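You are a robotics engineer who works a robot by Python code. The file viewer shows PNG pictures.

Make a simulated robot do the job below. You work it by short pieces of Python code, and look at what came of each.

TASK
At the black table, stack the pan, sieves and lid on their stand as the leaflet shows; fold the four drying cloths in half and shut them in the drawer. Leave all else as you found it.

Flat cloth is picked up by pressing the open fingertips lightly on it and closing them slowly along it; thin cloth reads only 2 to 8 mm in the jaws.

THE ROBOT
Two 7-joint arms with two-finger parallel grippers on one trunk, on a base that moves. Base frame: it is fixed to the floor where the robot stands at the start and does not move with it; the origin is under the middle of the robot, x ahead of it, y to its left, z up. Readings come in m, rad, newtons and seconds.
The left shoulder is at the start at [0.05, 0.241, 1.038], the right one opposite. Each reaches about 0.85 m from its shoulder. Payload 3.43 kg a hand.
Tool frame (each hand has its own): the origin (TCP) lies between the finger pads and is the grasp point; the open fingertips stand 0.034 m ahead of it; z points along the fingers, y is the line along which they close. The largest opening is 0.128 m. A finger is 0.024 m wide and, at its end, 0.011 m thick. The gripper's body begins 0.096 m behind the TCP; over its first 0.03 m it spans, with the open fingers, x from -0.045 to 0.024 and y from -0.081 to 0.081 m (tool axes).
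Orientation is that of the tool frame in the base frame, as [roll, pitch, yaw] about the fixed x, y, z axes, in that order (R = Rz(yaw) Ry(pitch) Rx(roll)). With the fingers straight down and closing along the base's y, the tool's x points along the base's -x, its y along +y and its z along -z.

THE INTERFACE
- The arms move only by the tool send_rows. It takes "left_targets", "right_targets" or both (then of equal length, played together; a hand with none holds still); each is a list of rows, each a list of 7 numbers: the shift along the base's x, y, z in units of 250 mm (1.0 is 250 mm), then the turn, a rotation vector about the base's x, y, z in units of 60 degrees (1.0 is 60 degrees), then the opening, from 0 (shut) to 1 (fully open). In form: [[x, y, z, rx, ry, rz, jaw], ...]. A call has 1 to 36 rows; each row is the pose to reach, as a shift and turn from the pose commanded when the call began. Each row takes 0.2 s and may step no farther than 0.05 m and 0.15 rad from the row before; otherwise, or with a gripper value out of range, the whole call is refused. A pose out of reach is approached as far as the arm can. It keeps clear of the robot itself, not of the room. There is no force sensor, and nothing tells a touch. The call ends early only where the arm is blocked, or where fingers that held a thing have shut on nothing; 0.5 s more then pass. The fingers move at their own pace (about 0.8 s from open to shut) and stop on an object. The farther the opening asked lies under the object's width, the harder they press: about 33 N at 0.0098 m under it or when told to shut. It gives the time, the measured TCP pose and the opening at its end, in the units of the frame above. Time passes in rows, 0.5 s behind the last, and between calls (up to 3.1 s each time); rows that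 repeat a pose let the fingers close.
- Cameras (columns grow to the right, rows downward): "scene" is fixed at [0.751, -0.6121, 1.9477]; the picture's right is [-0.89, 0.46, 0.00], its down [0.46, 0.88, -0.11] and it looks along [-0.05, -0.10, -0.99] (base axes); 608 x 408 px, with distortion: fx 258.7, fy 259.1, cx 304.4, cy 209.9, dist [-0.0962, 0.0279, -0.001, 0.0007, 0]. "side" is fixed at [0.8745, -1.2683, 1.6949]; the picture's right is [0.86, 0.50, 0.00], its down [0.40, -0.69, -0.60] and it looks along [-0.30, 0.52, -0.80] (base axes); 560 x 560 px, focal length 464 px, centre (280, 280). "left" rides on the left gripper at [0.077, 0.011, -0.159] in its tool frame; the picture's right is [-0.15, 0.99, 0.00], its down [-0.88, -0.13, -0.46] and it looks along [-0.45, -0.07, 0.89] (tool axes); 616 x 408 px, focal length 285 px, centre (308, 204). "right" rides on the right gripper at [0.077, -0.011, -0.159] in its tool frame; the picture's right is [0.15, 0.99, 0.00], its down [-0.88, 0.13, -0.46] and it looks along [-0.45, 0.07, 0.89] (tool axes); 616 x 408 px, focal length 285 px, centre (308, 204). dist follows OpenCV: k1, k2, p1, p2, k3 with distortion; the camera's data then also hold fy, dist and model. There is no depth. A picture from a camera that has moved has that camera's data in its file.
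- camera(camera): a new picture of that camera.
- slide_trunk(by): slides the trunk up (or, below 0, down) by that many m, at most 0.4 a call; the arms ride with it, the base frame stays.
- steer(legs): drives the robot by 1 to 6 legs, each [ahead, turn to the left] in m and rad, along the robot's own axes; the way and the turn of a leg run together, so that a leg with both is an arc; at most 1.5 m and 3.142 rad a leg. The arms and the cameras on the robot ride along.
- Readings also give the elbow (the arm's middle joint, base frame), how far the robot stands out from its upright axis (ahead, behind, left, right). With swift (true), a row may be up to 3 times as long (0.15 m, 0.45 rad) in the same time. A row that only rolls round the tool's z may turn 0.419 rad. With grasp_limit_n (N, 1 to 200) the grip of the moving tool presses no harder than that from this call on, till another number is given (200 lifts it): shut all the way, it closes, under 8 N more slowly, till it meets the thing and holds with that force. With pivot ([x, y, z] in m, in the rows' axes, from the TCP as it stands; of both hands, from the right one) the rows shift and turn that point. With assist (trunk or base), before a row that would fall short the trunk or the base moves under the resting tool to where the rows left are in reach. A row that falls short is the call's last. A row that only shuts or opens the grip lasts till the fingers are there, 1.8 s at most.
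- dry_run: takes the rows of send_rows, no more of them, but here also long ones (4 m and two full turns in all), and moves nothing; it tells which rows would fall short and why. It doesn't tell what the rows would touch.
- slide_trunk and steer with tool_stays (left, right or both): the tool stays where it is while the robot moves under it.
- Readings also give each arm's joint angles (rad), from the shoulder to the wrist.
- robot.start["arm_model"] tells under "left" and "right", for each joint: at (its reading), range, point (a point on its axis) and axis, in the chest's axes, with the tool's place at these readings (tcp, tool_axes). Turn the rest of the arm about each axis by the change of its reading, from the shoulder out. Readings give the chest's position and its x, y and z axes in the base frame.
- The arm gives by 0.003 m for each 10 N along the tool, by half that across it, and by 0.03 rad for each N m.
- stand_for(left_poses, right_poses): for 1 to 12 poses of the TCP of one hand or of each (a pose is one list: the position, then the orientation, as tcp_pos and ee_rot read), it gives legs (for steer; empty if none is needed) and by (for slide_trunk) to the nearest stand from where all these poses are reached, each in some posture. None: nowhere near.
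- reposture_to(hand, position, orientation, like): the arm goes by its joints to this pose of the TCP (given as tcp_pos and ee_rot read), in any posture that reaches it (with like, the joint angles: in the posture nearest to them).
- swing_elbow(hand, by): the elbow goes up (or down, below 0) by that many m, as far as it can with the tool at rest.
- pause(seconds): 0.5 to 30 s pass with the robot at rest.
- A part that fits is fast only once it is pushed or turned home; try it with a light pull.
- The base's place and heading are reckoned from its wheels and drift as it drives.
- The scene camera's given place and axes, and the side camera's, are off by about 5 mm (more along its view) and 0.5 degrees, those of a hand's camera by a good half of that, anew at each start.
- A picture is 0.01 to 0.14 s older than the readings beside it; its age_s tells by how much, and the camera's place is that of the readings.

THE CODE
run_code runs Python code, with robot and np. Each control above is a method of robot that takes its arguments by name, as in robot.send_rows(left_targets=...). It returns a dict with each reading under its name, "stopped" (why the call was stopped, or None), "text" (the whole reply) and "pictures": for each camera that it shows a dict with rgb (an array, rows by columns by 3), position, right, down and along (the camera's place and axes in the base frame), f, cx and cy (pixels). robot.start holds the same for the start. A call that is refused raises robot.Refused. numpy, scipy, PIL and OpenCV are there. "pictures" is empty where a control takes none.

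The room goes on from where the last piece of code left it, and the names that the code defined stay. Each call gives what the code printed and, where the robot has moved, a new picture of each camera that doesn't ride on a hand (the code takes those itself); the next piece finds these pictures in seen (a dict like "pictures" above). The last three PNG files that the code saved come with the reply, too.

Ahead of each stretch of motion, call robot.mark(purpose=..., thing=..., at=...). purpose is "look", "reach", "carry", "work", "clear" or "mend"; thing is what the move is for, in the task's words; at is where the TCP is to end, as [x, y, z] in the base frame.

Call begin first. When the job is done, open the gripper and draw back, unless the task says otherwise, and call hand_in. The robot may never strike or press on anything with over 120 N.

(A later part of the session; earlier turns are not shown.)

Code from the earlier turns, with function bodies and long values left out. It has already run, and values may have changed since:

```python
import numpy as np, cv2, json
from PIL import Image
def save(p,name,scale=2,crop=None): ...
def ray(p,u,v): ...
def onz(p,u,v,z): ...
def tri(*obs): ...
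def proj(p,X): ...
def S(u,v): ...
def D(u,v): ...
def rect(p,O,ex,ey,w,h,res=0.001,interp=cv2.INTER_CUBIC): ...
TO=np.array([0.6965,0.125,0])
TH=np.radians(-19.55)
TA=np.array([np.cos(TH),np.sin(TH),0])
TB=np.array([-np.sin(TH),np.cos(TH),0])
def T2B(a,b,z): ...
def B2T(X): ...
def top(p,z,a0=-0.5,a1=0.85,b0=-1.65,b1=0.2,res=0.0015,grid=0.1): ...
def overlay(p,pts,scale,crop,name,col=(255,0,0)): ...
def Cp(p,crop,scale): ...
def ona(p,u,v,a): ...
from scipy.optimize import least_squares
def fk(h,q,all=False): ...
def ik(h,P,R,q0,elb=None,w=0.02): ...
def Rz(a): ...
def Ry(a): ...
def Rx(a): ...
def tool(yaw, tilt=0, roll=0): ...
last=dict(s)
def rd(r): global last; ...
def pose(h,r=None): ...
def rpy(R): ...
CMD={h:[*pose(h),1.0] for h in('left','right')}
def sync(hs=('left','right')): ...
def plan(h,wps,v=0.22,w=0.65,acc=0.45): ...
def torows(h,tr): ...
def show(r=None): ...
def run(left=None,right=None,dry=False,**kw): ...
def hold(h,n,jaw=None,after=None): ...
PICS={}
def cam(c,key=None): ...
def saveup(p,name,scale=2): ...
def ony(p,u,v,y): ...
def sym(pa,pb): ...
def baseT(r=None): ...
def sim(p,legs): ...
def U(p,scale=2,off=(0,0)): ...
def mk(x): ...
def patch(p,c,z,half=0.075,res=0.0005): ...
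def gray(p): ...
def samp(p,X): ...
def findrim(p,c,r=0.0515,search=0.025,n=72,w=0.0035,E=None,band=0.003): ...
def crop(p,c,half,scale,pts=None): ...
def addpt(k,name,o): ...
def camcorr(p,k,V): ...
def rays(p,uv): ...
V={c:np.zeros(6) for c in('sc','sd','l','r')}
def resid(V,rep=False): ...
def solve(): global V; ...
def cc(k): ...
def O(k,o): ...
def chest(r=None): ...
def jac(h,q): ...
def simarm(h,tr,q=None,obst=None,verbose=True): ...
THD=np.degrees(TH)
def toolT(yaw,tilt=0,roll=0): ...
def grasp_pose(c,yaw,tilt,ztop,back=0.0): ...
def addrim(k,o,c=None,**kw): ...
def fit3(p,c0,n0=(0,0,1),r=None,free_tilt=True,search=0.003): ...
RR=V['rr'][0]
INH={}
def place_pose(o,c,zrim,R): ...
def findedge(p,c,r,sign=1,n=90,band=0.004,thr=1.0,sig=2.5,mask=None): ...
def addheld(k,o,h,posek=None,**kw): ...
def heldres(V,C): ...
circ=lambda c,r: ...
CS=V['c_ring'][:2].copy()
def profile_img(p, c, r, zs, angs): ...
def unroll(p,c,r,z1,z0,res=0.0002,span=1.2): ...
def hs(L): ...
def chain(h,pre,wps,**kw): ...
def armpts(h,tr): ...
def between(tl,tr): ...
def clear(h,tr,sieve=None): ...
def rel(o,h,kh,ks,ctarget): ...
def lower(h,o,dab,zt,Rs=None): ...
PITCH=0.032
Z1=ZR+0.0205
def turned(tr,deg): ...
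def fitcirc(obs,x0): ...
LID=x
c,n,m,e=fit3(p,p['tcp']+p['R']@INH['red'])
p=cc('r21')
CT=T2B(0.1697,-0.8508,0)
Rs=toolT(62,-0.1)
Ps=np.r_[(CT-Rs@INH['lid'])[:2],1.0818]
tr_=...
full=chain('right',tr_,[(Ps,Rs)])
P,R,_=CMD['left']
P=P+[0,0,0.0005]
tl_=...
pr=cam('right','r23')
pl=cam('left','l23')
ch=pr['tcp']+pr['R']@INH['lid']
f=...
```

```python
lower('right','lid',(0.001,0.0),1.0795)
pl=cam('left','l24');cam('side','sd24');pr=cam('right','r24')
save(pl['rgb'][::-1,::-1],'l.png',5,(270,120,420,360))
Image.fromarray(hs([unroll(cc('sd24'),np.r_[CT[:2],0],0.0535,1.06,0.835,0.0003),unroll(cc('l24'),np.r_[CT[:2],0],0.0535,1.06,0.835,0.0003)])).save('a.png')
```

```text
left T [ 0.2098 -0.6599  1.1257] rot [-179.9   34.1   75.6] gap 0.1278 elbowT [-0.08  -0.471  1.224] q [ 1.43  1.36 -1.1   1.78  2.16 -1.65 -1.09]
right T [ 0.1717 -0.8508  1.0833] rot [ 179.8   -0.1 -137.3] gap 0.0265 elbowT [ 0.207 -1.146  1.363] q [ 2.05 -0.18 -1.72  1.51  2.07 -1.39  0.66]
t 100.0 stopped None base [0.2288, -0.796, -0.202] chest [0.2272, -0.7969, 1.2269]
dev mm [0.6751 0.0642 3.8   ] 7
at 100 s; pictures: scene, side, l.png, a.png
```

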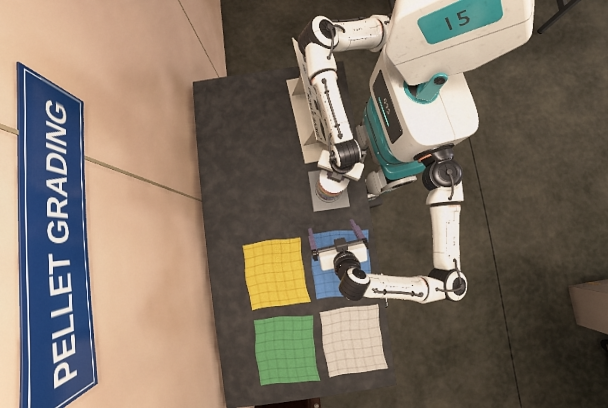

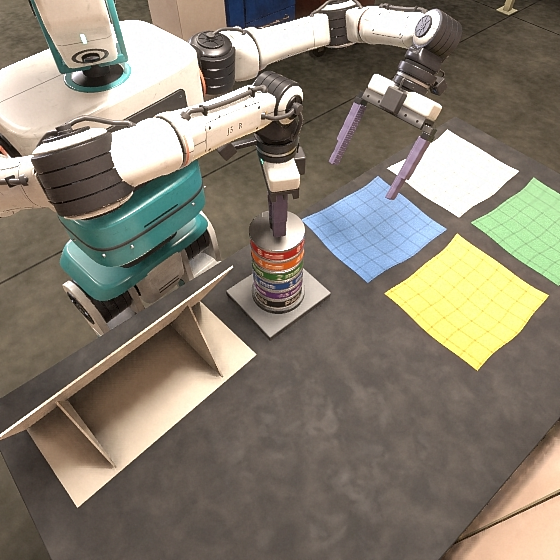

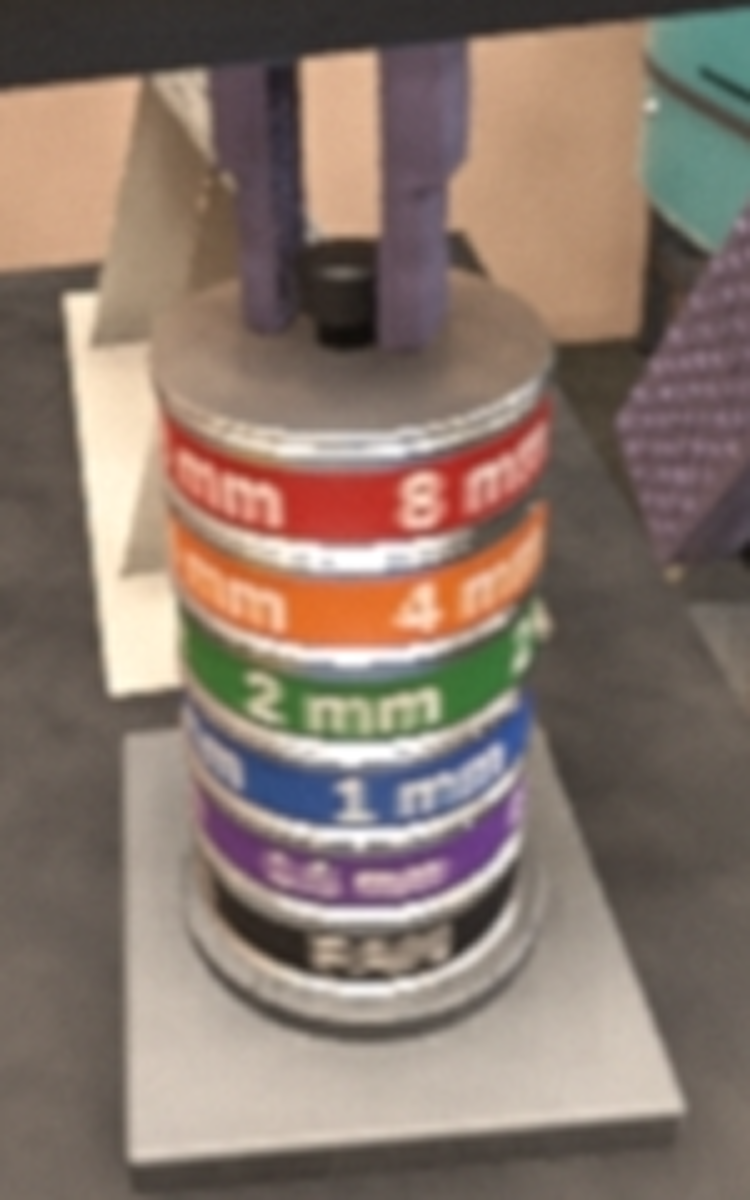

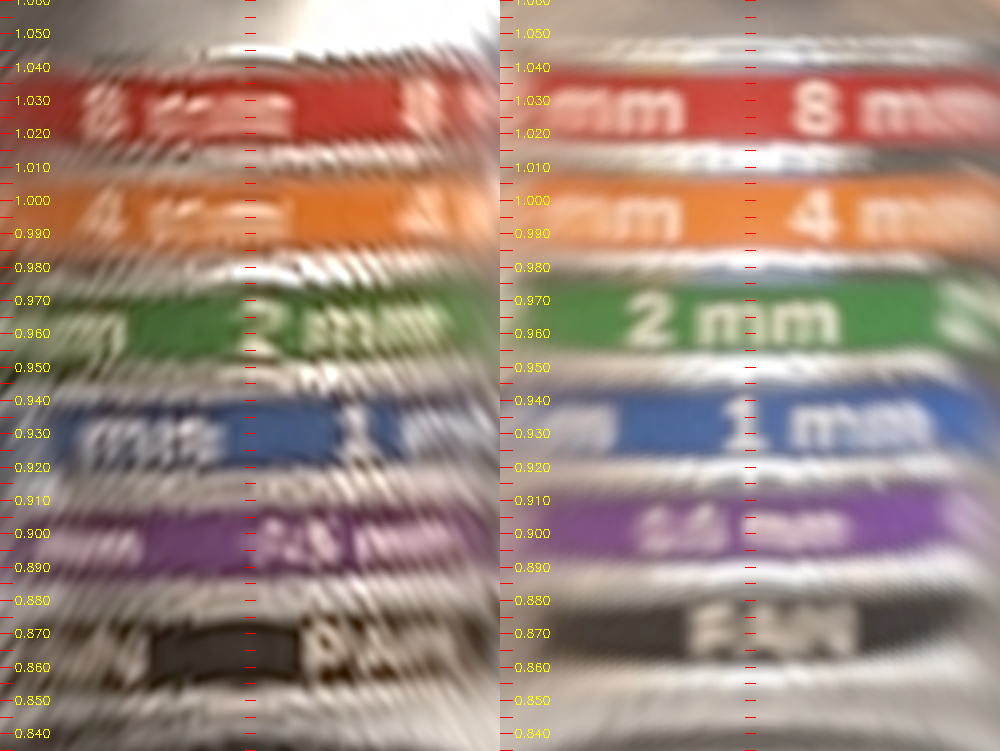

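```python
sc24=cam('scene','sc24')
overlay(cc('sc24'),[],5,(470,220,608,408),'a.png');overlay(cc('sd1'),[],5,(120,0,300,130),'b.png')
L=Cp(PICS['l0'],(0,0),2);R=Cp(PICS['r0'],(0,0),2);R1=Cp(PICS['r1'],(0,0),2)
X,e=tri(O('l0',L(192,308)),O('r0',R(636,516)),O('sc0',S(636,762)));print('handle right end',B2T(X),e)
X,e=tri(O('l0',L(410,345)),O('sc0',S(650,858)),O('r1',R1(709,50)));print('handle left end',B2T(X),e)
print({n[2:]:np.round(B2T(np.r_[v,0])[:2],4).tolist() for n,v in V.items() if n[:2]=='p_'})
```

```text
handle right end [-0.0379 -0.4411  0.7255] [0.0017 0.002  0.0018]
handle left end [-0.0413 -0.2882  0.7212] [0.0021 0.0013 0.0012]
{'b_nr': [0.0207, -0.6525], 'b_nl': [0.0288, -0.3742], 'b_fl': [0.2815, -0.3862], 'b_fr': [0.2741, -0.6661], 'w_nr': [0.0234, -0.3296], 'w_nl': [0.0166, -0.051], 'w_fl': [0.2703, -0.0501], 'w_fr': [0.2766, -0.329], 'y_nr': [0.3207, -0.658], 'y_nl': [0.3098, -0.3802], 'y_fl': [0.5656, -0.3719], 'y_fr': [0.5754, -0.6536], 'g_nr': [0.308, -0.3202], 'g_nl': [0.3106, -0.0419], 's_nl': [0.0902, -0.7638], 's_fl': [0.247, -0.7614], 's_nr': [0.0922, -0.9416], 's_fr': [0.2495, -0.939], 'g_fl': [0.5669, -0.0484], 'g_fr': [0.5621, -0.3301], 't_fr': [0.7455, -1.4596], 't_nl': [-0.0165, 0.0166]}
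at 100 s; pictures: a.png, b.png
```

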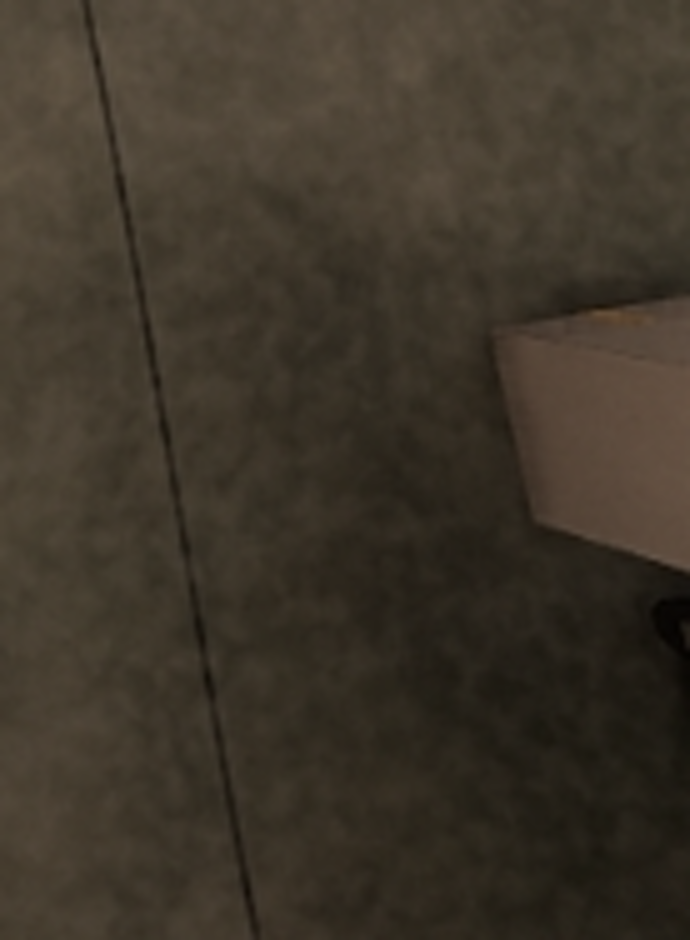

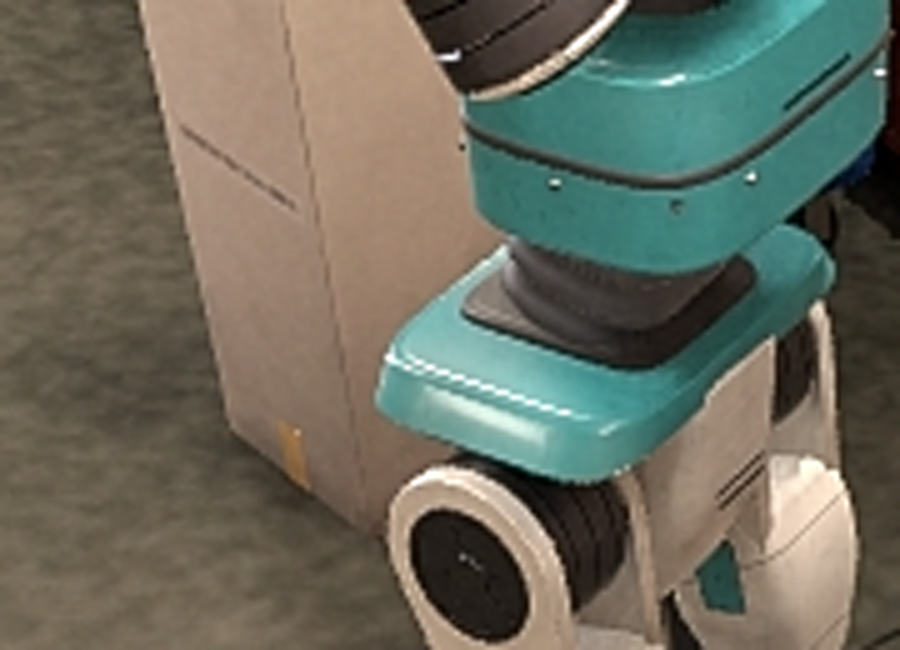

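```python
print('carton corner',B2T(onz(cc('sc24'),569,286,0)),B2T(onz(cc('sc24'),577,324,0)))
P,R,_=CMD['right'];P=P+[0,0,0.003]
tr_=chain('right',[(P,R,0.4)]*3,[(P+[0,0,0.04],R,0.4,0.15),(P+[0,0,0.06]+0.02*TA-0.07*TB,toolT(68,0),0.45)])
simarm('right',tr_);clear('right',tr_)
robot.mark(purpose='clear',thing='lid',at=tr_[-1][0].tolist())
run(right=tr_);show()
pl=cam('left','l25');save(pl['rgb'][::-1,::-1],'l.png',4,(260,120,430,360))
b0=baseT();print(b0)
def mk(x): return [[-0.2,0],[-0.15*(b0[2]+x[0]),-(b0[2]+x[0])],[-x[1],0],[-0.15*x[0],x[0]+0.02]]
r=least_squares(lambda x:sim(b0,mk(x))[:2]-[-0.72,-0.355],[1.3,0.45]);legs=[[float(a),float(b)] for a,b in mk(r.x)];print(legs,r.fun)
```

```text
carton corner [-1.7181  0.0015  0.    ] [-1.7174  0.2943  0.    ]
right 9 rows; arm clr 0.206 hand clr 0.048 err 0.0000 q [ 2.12  0.07 -1.63  1.66  2.11 -1.51  0.52] elbowT [ 0.214 -1.22   1.388] lim margin 0.47
 easel {'upper': (0.206, 0), 'fore': (0.208, 0), 'wrist': (0.134, 0), 'body': (0.123, 0), 'cam': (0.169, 0), 'f+': (0.12, 8), 'f-': (0.048, 8)} part 0.025 other arm 0.108 chest 0.082
left T [ 0.21   -0.6596  1.1254] rot [-179.9   34.1   75.7] gap 0.1278 elbowT [-0.08  -0.471  1.224] q [ 1.42  1.36 -1.1   1.78  2.16 -1.65 -1.1 ]
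right T [ 0.1915 -0.9206  1.1426] rot [ 179.9    0.1 -131.7] gap 0.0564 elbowT [ 0.216 -1.221  1.386] q [ 2.11  0.07 -1.62  1.66  2.1  -1.51  0.52]
t 102.3 stopped None base [0.2288, -0.796, -0.202] chest [0.2276, -0.7967, 1.2273]
[-0.1325 -1.0244  0.1392]
[[-0.2, 0.0], [-0.23276625980480836, -1.5517750653653892], [-0.453343371627516, 0.0], [-0.21188447949007463, 1.4325631966004977]] [ 0. -0.]
at 102 s; pictures: scene, side, l.png
```

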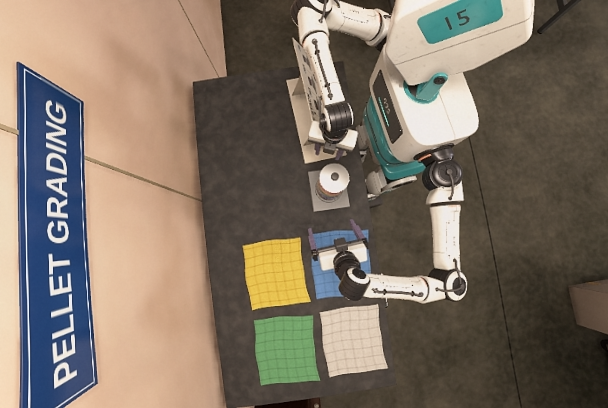

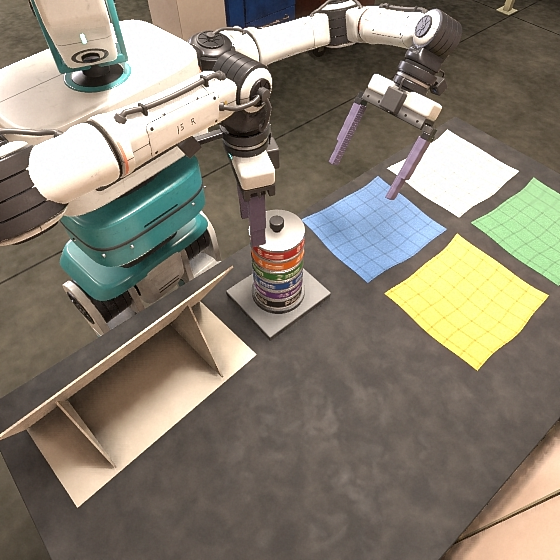

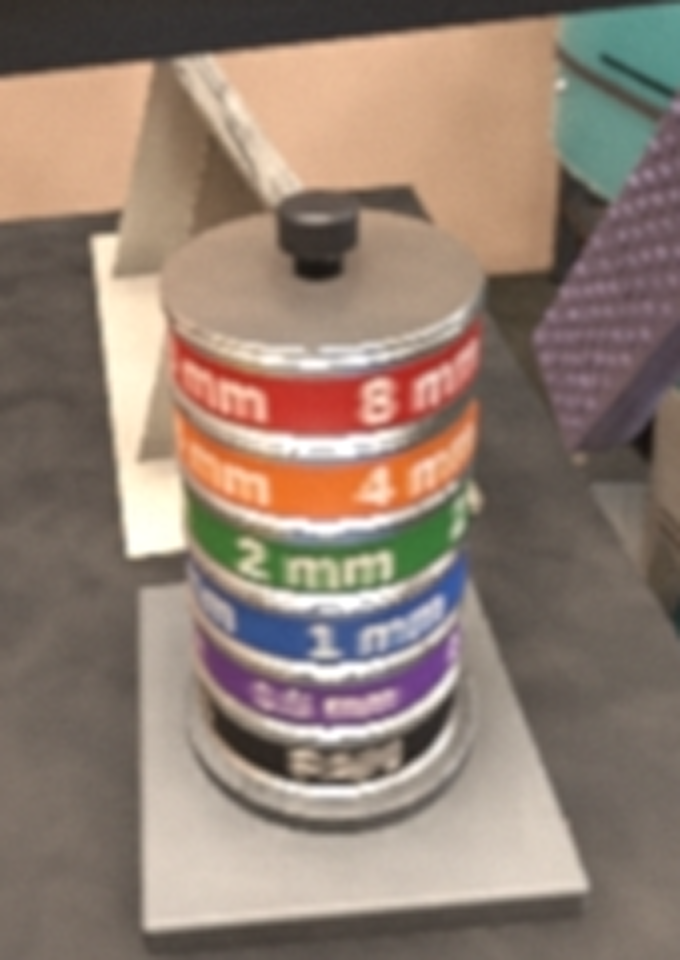

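```python
def mk(x): return [[-0.27,0],[-0.14*(b0[2]+x[0]),-(b0[2]+x[0])],[-x[1],0],[-0.14*x[0],x[0]+0.02]]
r=least_squares(lambda x:sim(b0,mk(x))[:2]-[-0.72,-0.355],[1.3,0.45]);legs=[[float(a),float(b)] for a,b in mk(r.x)];print(legs,r.fun)
robot.mark(purpose='reach',thing='drawer',at=T2B(-0.04,-0.35,0.725).tolist())
rd(robot.steer(legs=legs));sync();show();print(baseT())
pr=cam('right','r26');pl=cam('left','l26');cam('side','sd26');cam('scene','sc26');saveup(pr,'r.png');saveup(pl,'l.png')
```

```text
[[-0.27, 0.0], [-0.23308799093468707, -1.6649142209620504], [-0.4430605441276359, 0.0], [-0.21359832930760225, 1.545702352197159]] [0. 0.]
left T [-0.3443 -0.0467  1.1253] rot [179.9  34.2  70. ] gap 0.1278 elbowT [-0.616  0.17   1.224] q [ 1.42  1.37 -1.1   1.78  2.17 -1.64 -1.1 ]
right T [-0.3875 -0.3041  1.1426] rot [ 179.9    0.1 -137.4] gap 0.0564 elbowT [-0.394 -0.605  1.385] q [ 2.11  0.07 -1.62  1.66  2.1  -1.51  0.52]
t 114.4 stopped None base [-0.1087, 0.0104, -0.296] chest [-0.1092, 0.0114, 1.2273]
[-0.7204 -0.3774  0.0452]
at 114 s; pictures: scene, side, r.png, l.png
```

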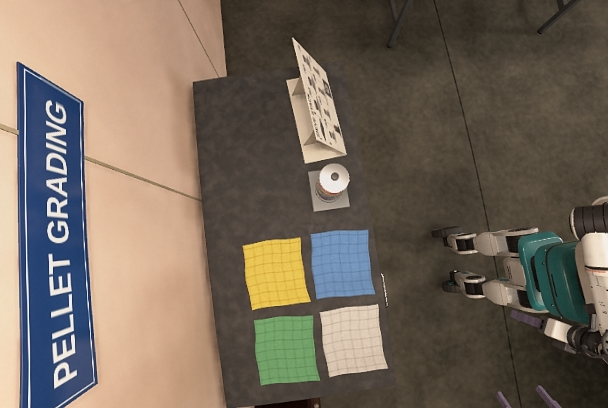

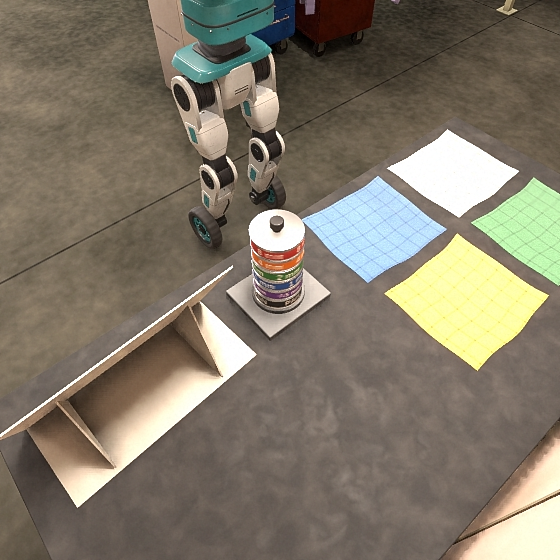

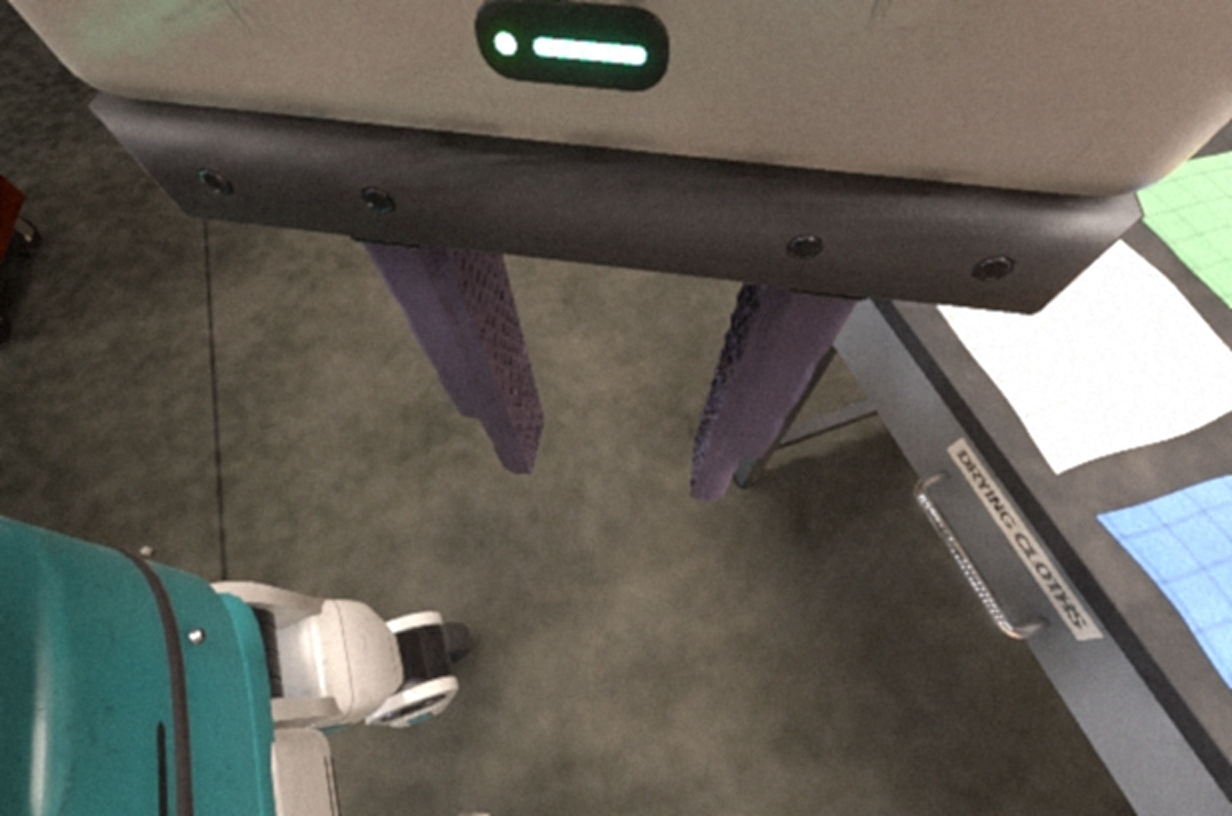

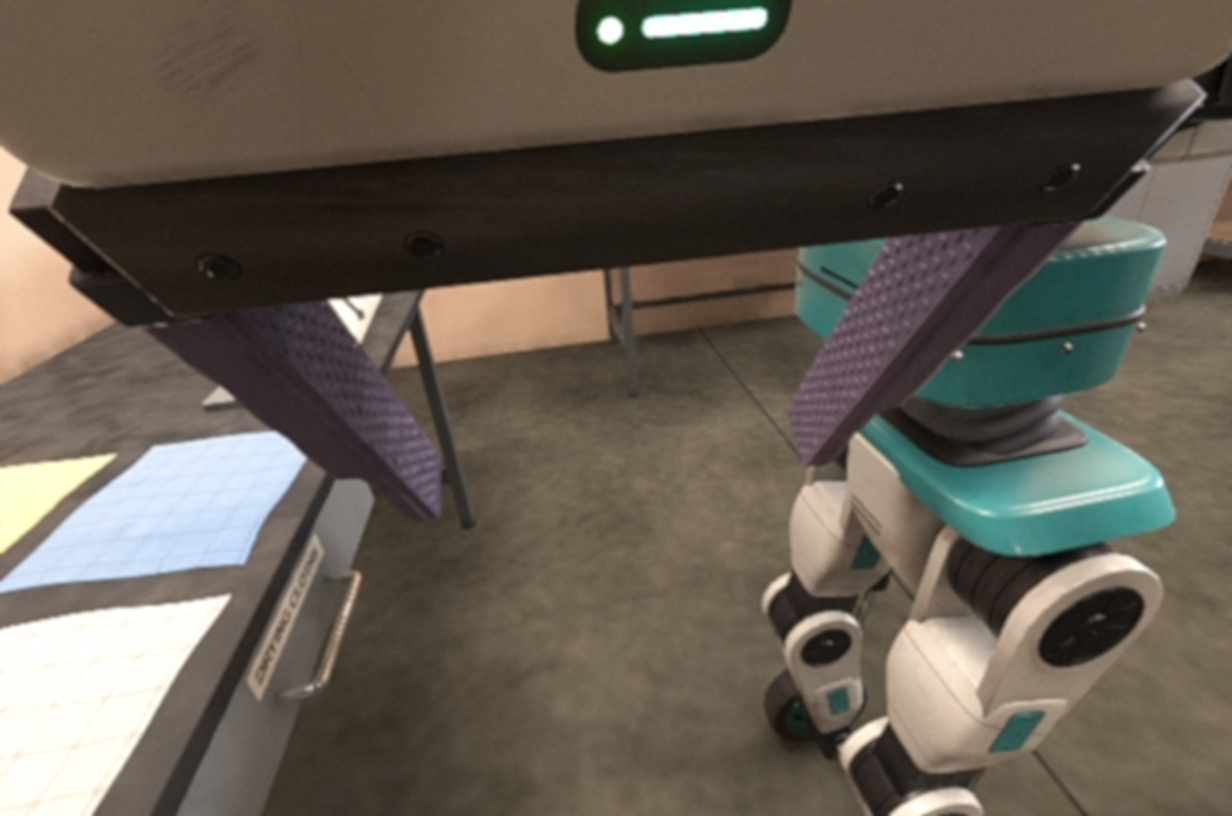

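```python
TOW=TO.copy();THW=TH+V['st0'][2]
# table-aligned frame in the world of station 3: keep the point (0,-0.36) of the old frame shifted onto the edge
_p=T2B(-0.008,-0.36,0);TOW=_p+0.36*np.array([-np.sin(THW),np.cos(THW),0])
EW=np.zeros(3);PIV=np.array([0.6,-0.3,0])   # world -> current odometry
def w2o(X,E=None):
    E=EW if E is None else E;return (np.array(X)-PIV)@Rz(E[2]).T+PIV+[E[0],E[1],0]
def setframe():
    global TO,TH,TA,TB,THD
    TO=w2o(TOW);TH=THW+EW[2];THD=np.degrees(TH);TA=np.array([np.cos(TH),np.sin(TH),0]);TB=np.array([-np.sin(TH),np.cos(TH),0])
def cur(k):
    p=cc(k)
    if k[0]=='s':
        p=dict(p);p['position']=w2o(p['position'])
        for a in('right','down','along'): p[a]=Rz(EW[2])@p[a]
    return p
ZT=float(V['zt'][0])
def register(obs):
    global EW
    def f(E): return np.concatenate([proj(cc(k),w2o(np.r_[V['p_'+n],V['zs'][0] if n[0]=='s' else ZT+.001],E))[0]-o[1:] for k,n,o in obs])
    r=least_squares(f,EW,loss='soft_l1',x_scale=.01);EW=r.x;print('EW',EW,'res',np.round(r.fun,1));setframe()
L=U(PICS['l26']);R=U(PICS['r26'])
register([('l26','b_nl',L(245,563)),('l26','w_nr',L(231,594)),('l26','y_nr',L(117,454)),('l26','b_fr',L(152,447)),('r26','b_nl',R(1097,517)),('r26','w_nr',R(1059,473)),('r26','w_fl',R(1121,239))])
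print('base',baseT())
def OC(k,o): return (cur(k),o[1],o[2])
for n,a,b in(('bar left end',L(315,688),R(921,492)),('bar right end',L(356,577),R(1015,633)),('foot left',L(281,694),R(943,476)),('foot right',L(327,577),R(1045,622)),('label tl',L(247,683),R(962,438)),('label br',L(324,549),R(1078,640))):
    X,e=tri(OC('l26',a),OC('r26',b));print(n,B2T(X),e)
CLO={}
for c in'wbgy':
    CLO[c]={n:B2T(w2o(np.r_[V['p_%s_%s'%(c,n)],0]))[:2] for n in('nl','nr','fl','fr')};print(c,CLO[c])
```

```text
EW [-0.006  -0.0048  0.0052] res [ 0.3 -0.5  0.5 -1.  -0.3  0.  -1.7  0.3 -1.1 -0.6 -0.1 -0.6 22.8 21.6]
base [-0.7081 -0.3564  0.0252]
bar left end [-0.029  -0.289   0.7219] [0.0014 0.0014]
bar right end [-0.0302 -0.439   0.7239] [0.0014 0.0014]
foot left [-0.0015 -0.2828  0.7295] [0.0015 0.0015]
foot right [ 0.0011 -0.4401  0.7292] [0.0003 0.0003]
label tl [ 0.0053 -0.2619  0.7777] [0.0001 0.0001]
label br [ 0.0006 -0.4591  0.7565] [0.0012 0.0012]
w {'nl': array([ 0.0292, -0.0514]), 'nr': array([ 0.0318, -0.3301]), 'fl': array([ 0.2829, -0.0543]), 'fr': array([ 0.285 , -0.3333])}
b {'nl': array([ 0.0366, -0.3748]), 'nr': array([ 0.0244, -0.6529]), 'fl': array([ 0.2891, -0.3905]), 'fr': array([ 0.2775, -0.6703])}
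g {'nl': array([ 0.3233, -0.0466]), 'nr': array([ 0.3165, -0.3249]), 'fl': array([ 0.5795, -0.057 ]), 'fr': array([ 0.5705, -0.3386])}
y {'nl': array([ 0.3175, -0.3849]), 'nr': array([ 0.3242, -0.6628]), 'fl': array([ 0.5734, -0.3805]), 'fr': array([ 0.5789, -0.6623])}
at 114 s; pictures: none, as the robot has not moved
```

```python
register([('l26','b_nl',L(245,563)),('l26','w_nr',L(231,594)),('l26','y_nr',L(117,454)),('l26','b_fr',L(152,447)),('r26','b_nl',R(1097,517)),('r26','w_nr',R(1059,473))])
robot.mark(purpose='reach',thing='drawer',at=T2B(-0.045,-0.345,0.733).tolist())
rd(robot.slide_trunk(by=-0.075));sync();show()
Rh=toolT(0,60,90);print(Rh.T@TA,Rh.T@TB)
BAR=T2B(-0.031,-0.345,0.7245);Ph=BAR-0.019*Rh[:,2]
FAR=np.array([[9,9,9.]])
tl_=plan('left',[(T2B(-0.22,-0.24,0.87),toolT(0,45,90),0.6),(Ph-0.06*Rh[:,2],Rh,0.36)])
full=chain('left',chain('left',tl_,[(Ph,Rh)]),[(Ph-0.26*TA,Rh)])
simarm('left',tl_,obst=FAR);simarm('left',chain('left',tl_,[(Ph,Rh)]),obst=FAR);simarm('left',full,obst=FAR)
tr_=plan('right',[(T2B(-0.31,-0.56,1.0),toolT(90,0),0.5)]);simarm('right',tr_,obst=FAR);between(full,tr_)
run(left=full,right=tr_,dry=True)
```

```text
EW [-0.0061 -0.0042  0.0108] res [ 0.1 -0.6  0.1 -1.1  0.5 -0.4 -1.  -0.1 -0.6 -0.5  0.4 -0.5]
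left T [-0.3233 -0.0314  1.0507] rot [179.9  34.2  70. ] gap 0.1278 elbowT [-0.589  0.193  1.15 ] q [ 1.41  1.37 -1.09  1.78  2.16 -1.64 -1.1 ]
right T [-0.3733 -0.2874  1.0685] rot [ 179.9    0.1 -137.4] gap 0.0564 elbowT [-0.386 -0.588  1.311] q [ 2.11  0.07 -1.62  1.66  2.1  -1.52  0.52]
t 115.8 stopped None base [-0.1089, 0.0105, -0.294] chest [-0.1095, 0.0117, 1.153]
[-0.     0.5    0.866] [ 1.  0. -0.]
left 15 rows; arm clr 14.426 hand clr 14.430 err 0.0000 q [ 1.01  0.14 -1.71  1.31 -0.06 -1.16  0.15] elbowT [-0.402 -0.081  0.987] lim margin 0.54
left 19 rows; arm clr 14.426 hand clr 14.430 err 0.0000 q [ 1.    0.01 -1.71  0.94 -0.06 -0.92  0.16] elbowT [-0.403 -0.121  0.984] lim margin 0.41
left 28 rows; arm clr 14.426 hand clr 14.430 err 0.0000 q [ 0.76  0.21 -1.9   1.8  -0.34 -1.67  0.29] elbowT [-0.456 -0.059  0.927] lim margin 0.34
right 9 rows; arm clr 14.710 hand clr 14.714 err 0.0000 q [ 1.94  0.92 -1.73  2.03  1.83 -1.59 -0.45] elbowT [-0.457 -0.822  1.224] lim margin 0.41
arm-arm min 0.175 at row 15 of 28
28 rows; every row is in reach
at 116 s; pictures: scene, side
```

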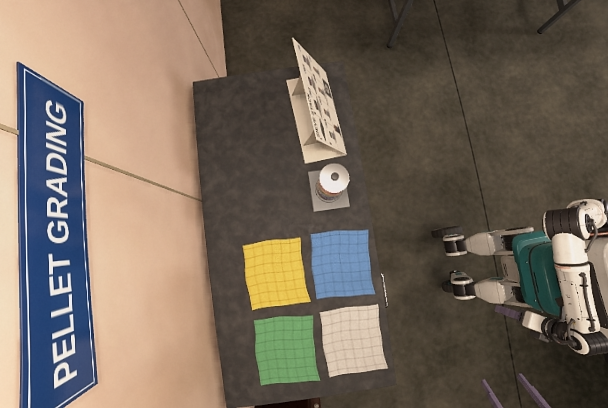

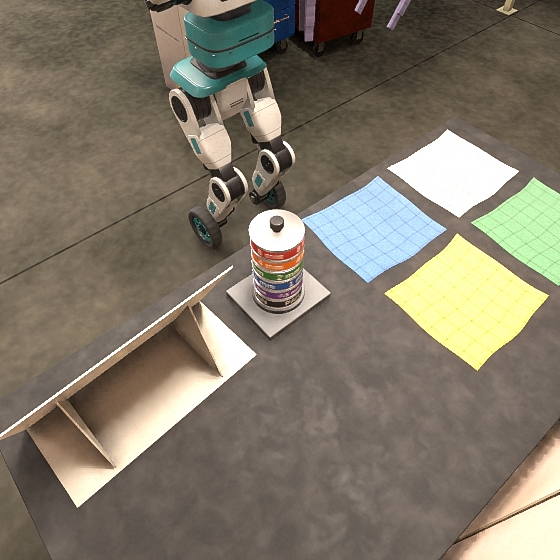

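```python
robot.mark(purpose='reach',thing='drawer',at=Ph.tolist())
run(left=tl_,right=tr_);show()
pr=cam('right','r27');pl=cam('left','l27');save(pl,'l.png',2)
barpts=[T2B(-0.031,b,0.7245) for b in(-0.29,-0.345,-0.435)]
overlay(cur('l27'),[np.array(barpts)],2,(0,0,616,408),'l.png');overlay(cur('r27'),[np.array(barpts)],2,(0,0,616,408),'r.png')
```

```text
left T [-0.0987 -0.3439  0.7633] rot [120.1  -0.2  71.9] gap 0.0478 elbowT [-0.402 -0.08   0.985] q [ 1.01  0.14 -1.7   1.31 -0.06 -1.16  0.14]
right T [-0.3097 -0.5601  0.9992] rot [-179.9   -0.3 -108.1] gap 0.0626 elbowT [-0.457 -0.821  1.223] q [ 1.94  0.91 -1.73  2.04  1.83 -1.6  -0.44]
t 119.8 stopped None base [-0.1088, 0.0105, -0.294] chest [-0.1093, 0.0117, 1.1515]
at 120 s; pictures: scene, side, l.png, r.png
```

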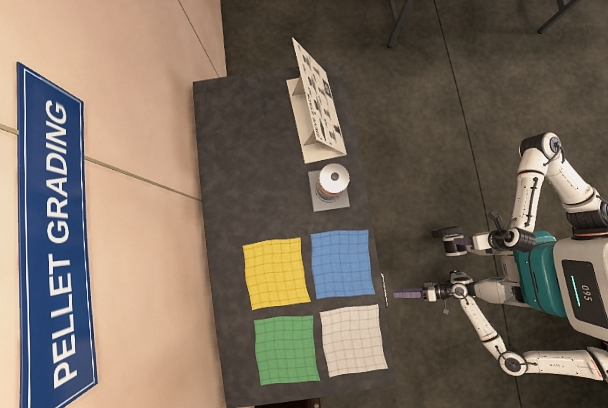

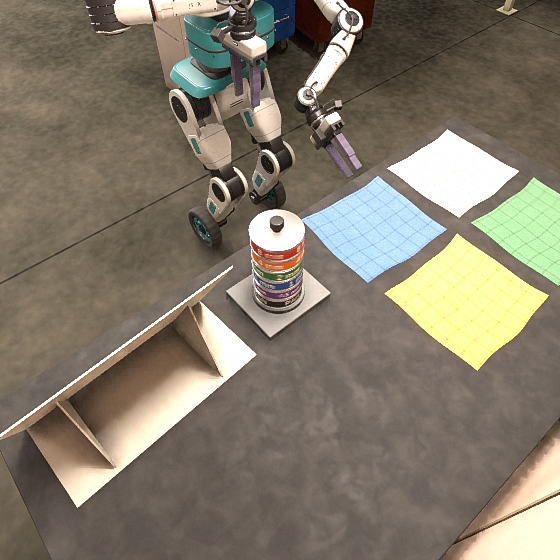

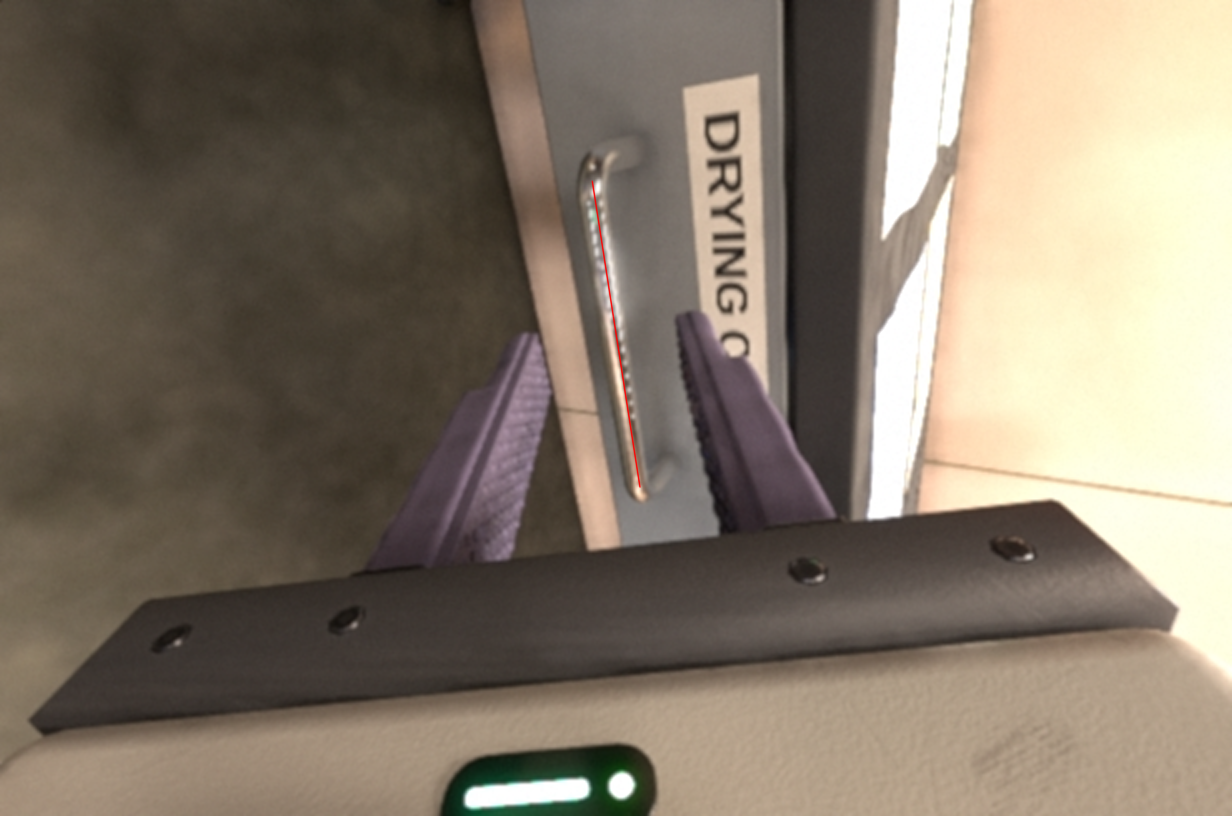

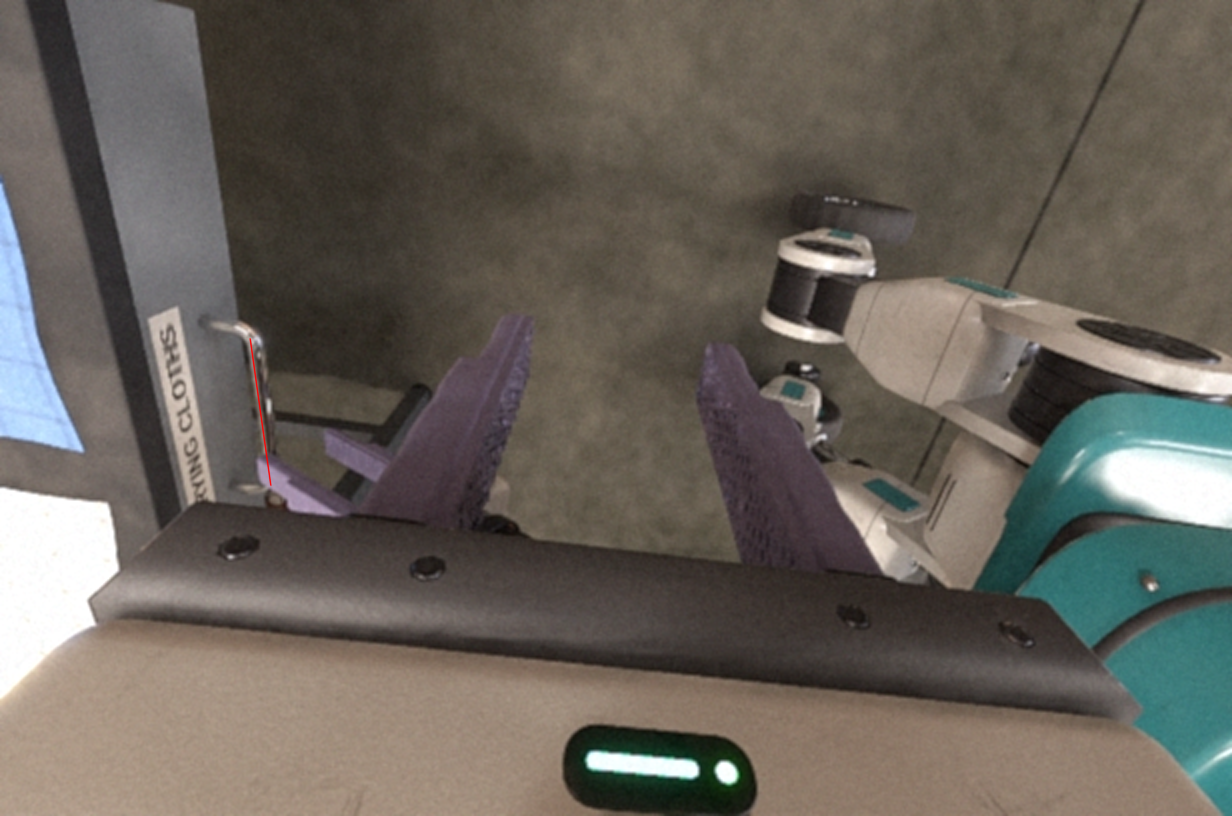

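```python
sync(['left']);BAR=T2B(-0.0325,-0.345,0.7245);Ph=BAR-0.020*Rh[:,2]
tl_=plan('left',[(Ph,Rh,0.25,0.08)]);tl_+=hold('left',1,after=tl_)+hold('left',3,0.0,tl_)
run(left=tl_);show();print('dev',(B2T(pose('left')[0])-B2T(Ph))*1000)
if 0.005<last['left_finger_gap']<0.016:
    robot.mark(purpose='work',thing='drawer',at=(Ph-0.255*TA).tolist())
    run(left=plan('left',[(Ph-0.02*TA,Rh,0,0.05),(Ph-0.2*TA,Rh,0,0.12),(Ph-0.255*TA,Rh,0,0.05)],acc=0.2));show();print('dev',(B2T(pose('left')[0])-B2T(CMD['left'][0]))*1000)
pr=cam('right','r28');pl=cam('left','l28');cam('side','sd28');cam('scene','sc28');save(pr,'r.png',2);save(PICS['sc28'],'a.png',4,(290,190,520,408))
```

```text
left T [-0.0499 -0.3452  0.7343] rot [120.1   0.   71.9] gap 0.0117 elbowT [-0.404 -0.118  0.98 ] q [ 0.99  0.02 -1.69  0.97 -0.07 -0.94  0.15]
right T [-0.3097 -0.5601  0.9992] rot [-179.9   -0.3 -108.1] gap 0.0626 elbowT [-0.457 -0.821  1.223] q [ 1.94  0.91 -1.73  2.04  1.83 -1.6  -0.44]
t 122.3 stopped None base [-0.1088, 0.0105, -0.294] chest [-0.1093, 0.0116, 1.1515]
dev [-0.0316 -0.2258 -0.2   ]
left T [-0.3034 -0.3446  0.7344] rot [119.9   0.   71.8] gap 0.0117 elbowT [-0.457 -0.058  0.926] q [ 0.76  0.22 -1.89  1.8  -0.35 -1.66  0.28]
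right T [-0.3095 -0.56    0.9991] rot [-179.9   -0.3 -108.1] gap 0.0626 elbowT [-0.457 -0.821  1.223] q [ 1.94  0.92 -1.73  2.04  1.83 -1.6  -0.44]
t 126.2 stopped None base [-0.1088, 0.0105, -0.294] chest [-0.1091, 0.0117, 1.1522]
dev [ 1.4478  0.4337 -0.1   ]
at 126 s; pictures: scene, side, r.png, a.png
```

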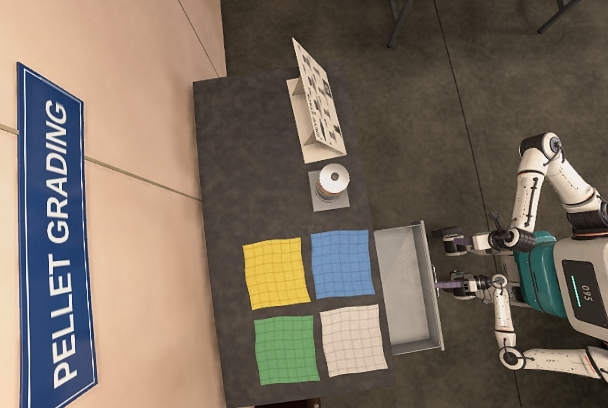

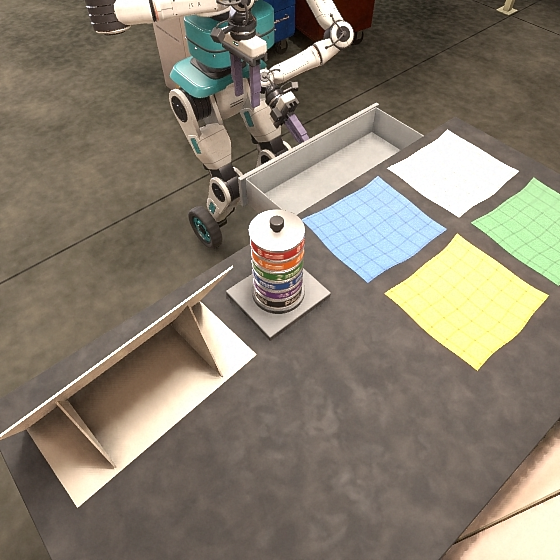

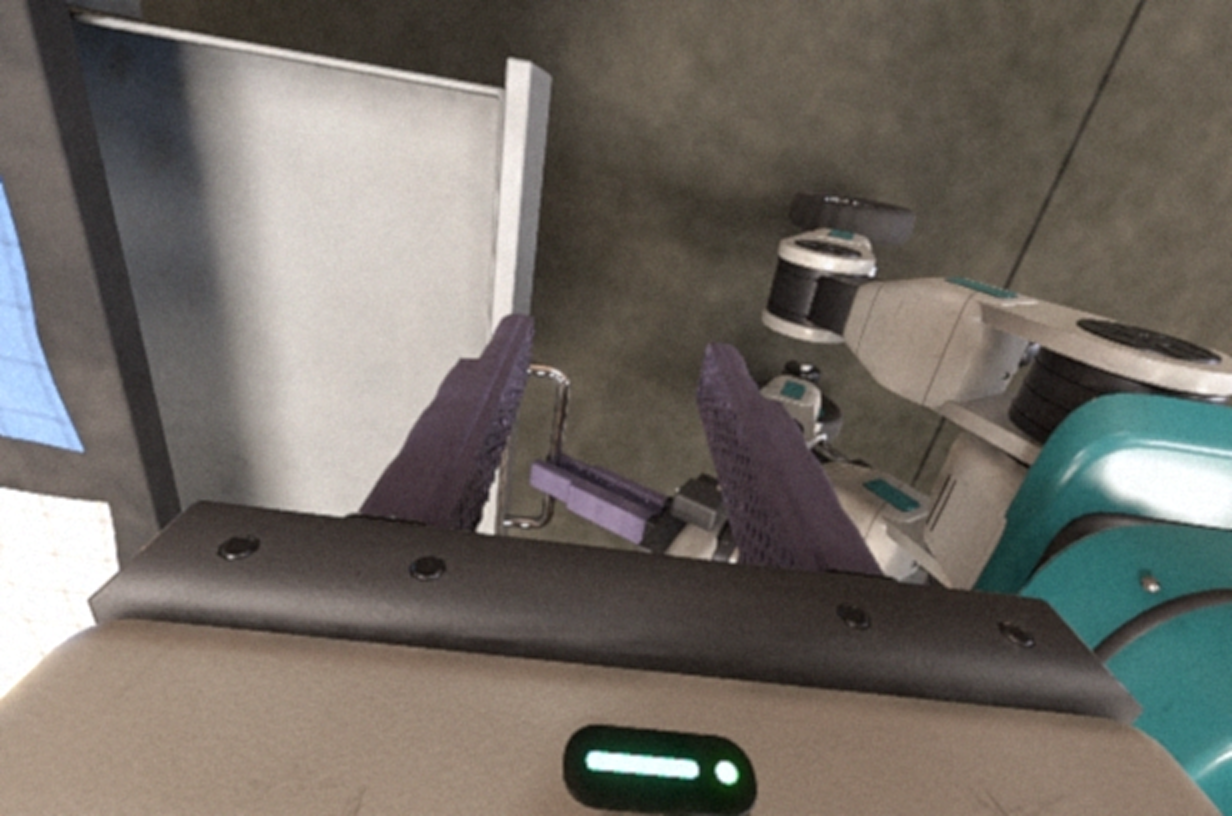

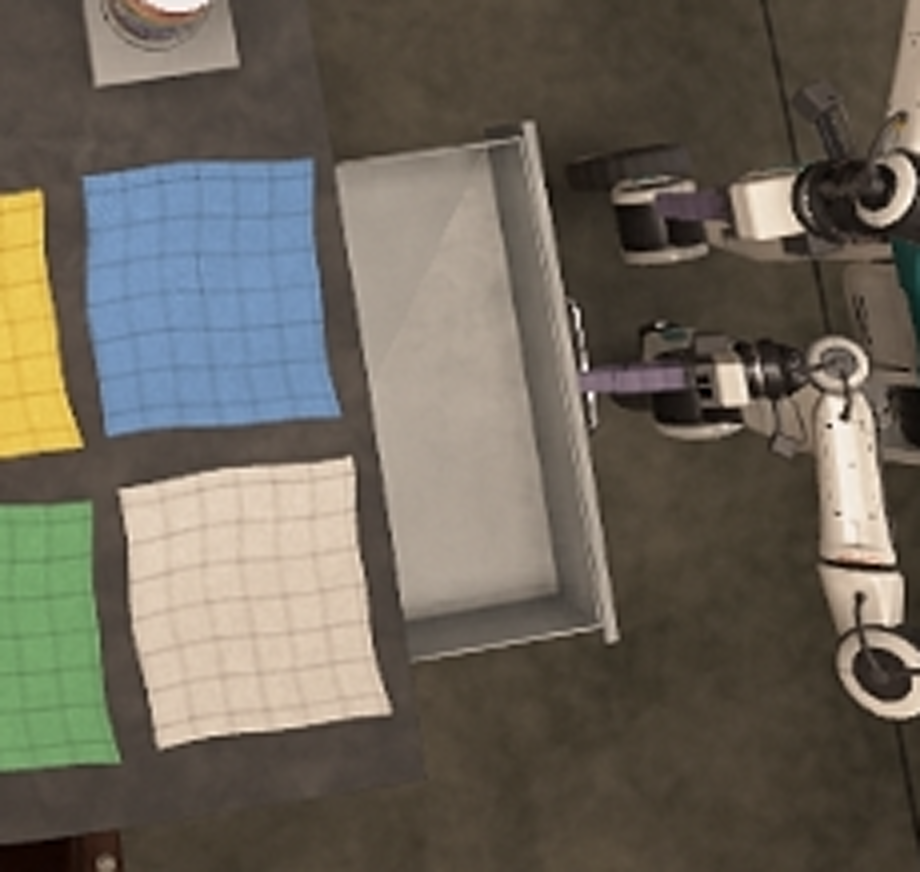

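```python
save(PICS['sd28'],'b.png',5,(225,85,435,225))
```

```text
at 126 s; pictures: b.png
```

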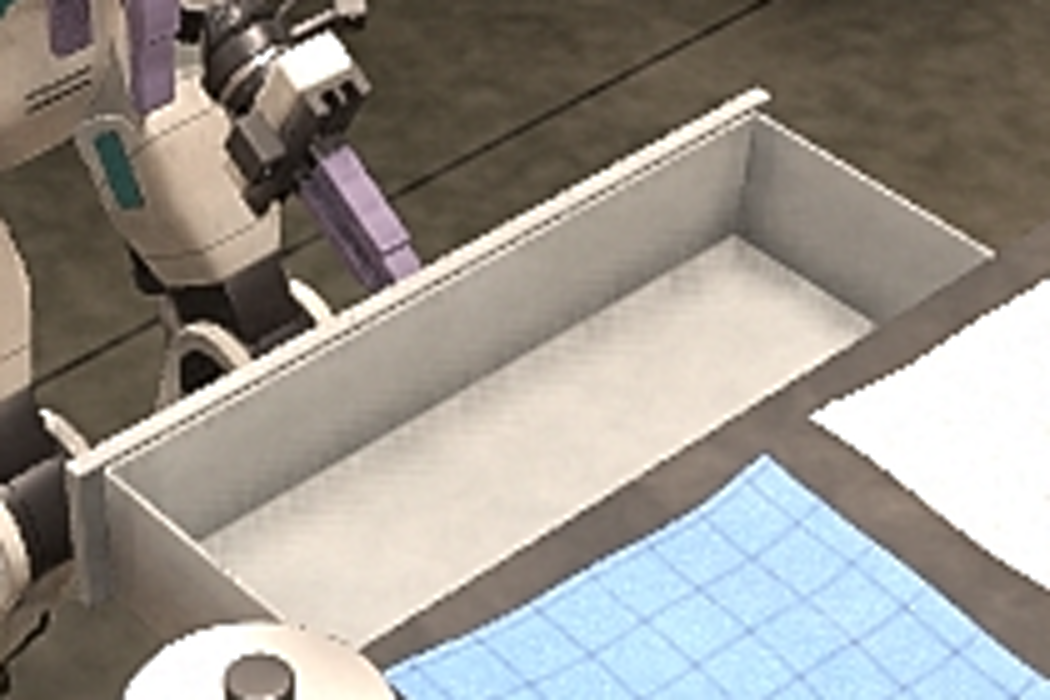

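```python
A=Cp(PICS['sc28'],(290,190),4);B=Cp(PICS['sd28'],(225,85),5);R=Cp(PICS['r28'],(0,0),2)
for n,obs_ in {'floor front-left':[('sc28',A(557,594)),('sd28',B(735,234))],'top inner left':[('sc28',A(599,625)),('sd28',B(757,114))],'top inner right':[('sc28',A(520,139)),('sd28',B(112,470)),('r28',R(499,97))],'front top left':[('sc28',A(613,641)),('sd28',B(765,93))],'front top right':[('sc28',A(528,122)),('sd28',B(77,468)),('r28',R(519,60))]}.items():
    X,e=tri(*[OC(k,o) for k,o in obs_]);print(n,B2T(X),e)
print('side wall L',B2T(onz(*OC('sd28',B(993,256)),0.772)),B2T(onz(*OC('sc28',A(412,660)),0.772)),'R',B2T(onz(*OC('r28',R(76,18)),0.772)),B2T(onz(*OC('sc28',A(337,164)),0.772)))
print('table edge',[B2T(onz(*OC('sc28',A(*uv)),ZT)) for uv in((337,164),(412,660))],[B2T(onz(*OC('sd28',B(*uv)),ZT)) for uv in((993,256),(360,650))])
```

```text
floor front-left [-0.2234 -0.0926  0.694 ] [0.0023 0.0023]
top inner left [-0.2259 -0.0913  0.7874] [0.0007 0.0007]
top inner right [-0.2285 -0.6395  0.7828] [0.0025 0.001  0.002 ]
front top left [-0.2379 -0.0716  0.7893] [0.0002 0.0002]
front top right [-0.2389 -0.6581  0.7878] [0.0018 0.0011 0.0011]
side wall L [-0.0341 -0.0729  0.772 ] [-0.0135 -0.0818  0.772 ] R [ 0.0121 -0.6396  0.772 ] [-0.0142 -0.6442  0.772 ]
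table edge [array([-0.0015, -0.6447,  0.8201]), array([-0.0008, -0.1052,  0.8201])] [array([ 0.001 , -0.1333,  0.8201]), array([ 0.0026, -0.6499,  0.8201])]
at 126 s; pictures: none, as the robot has not moved
```

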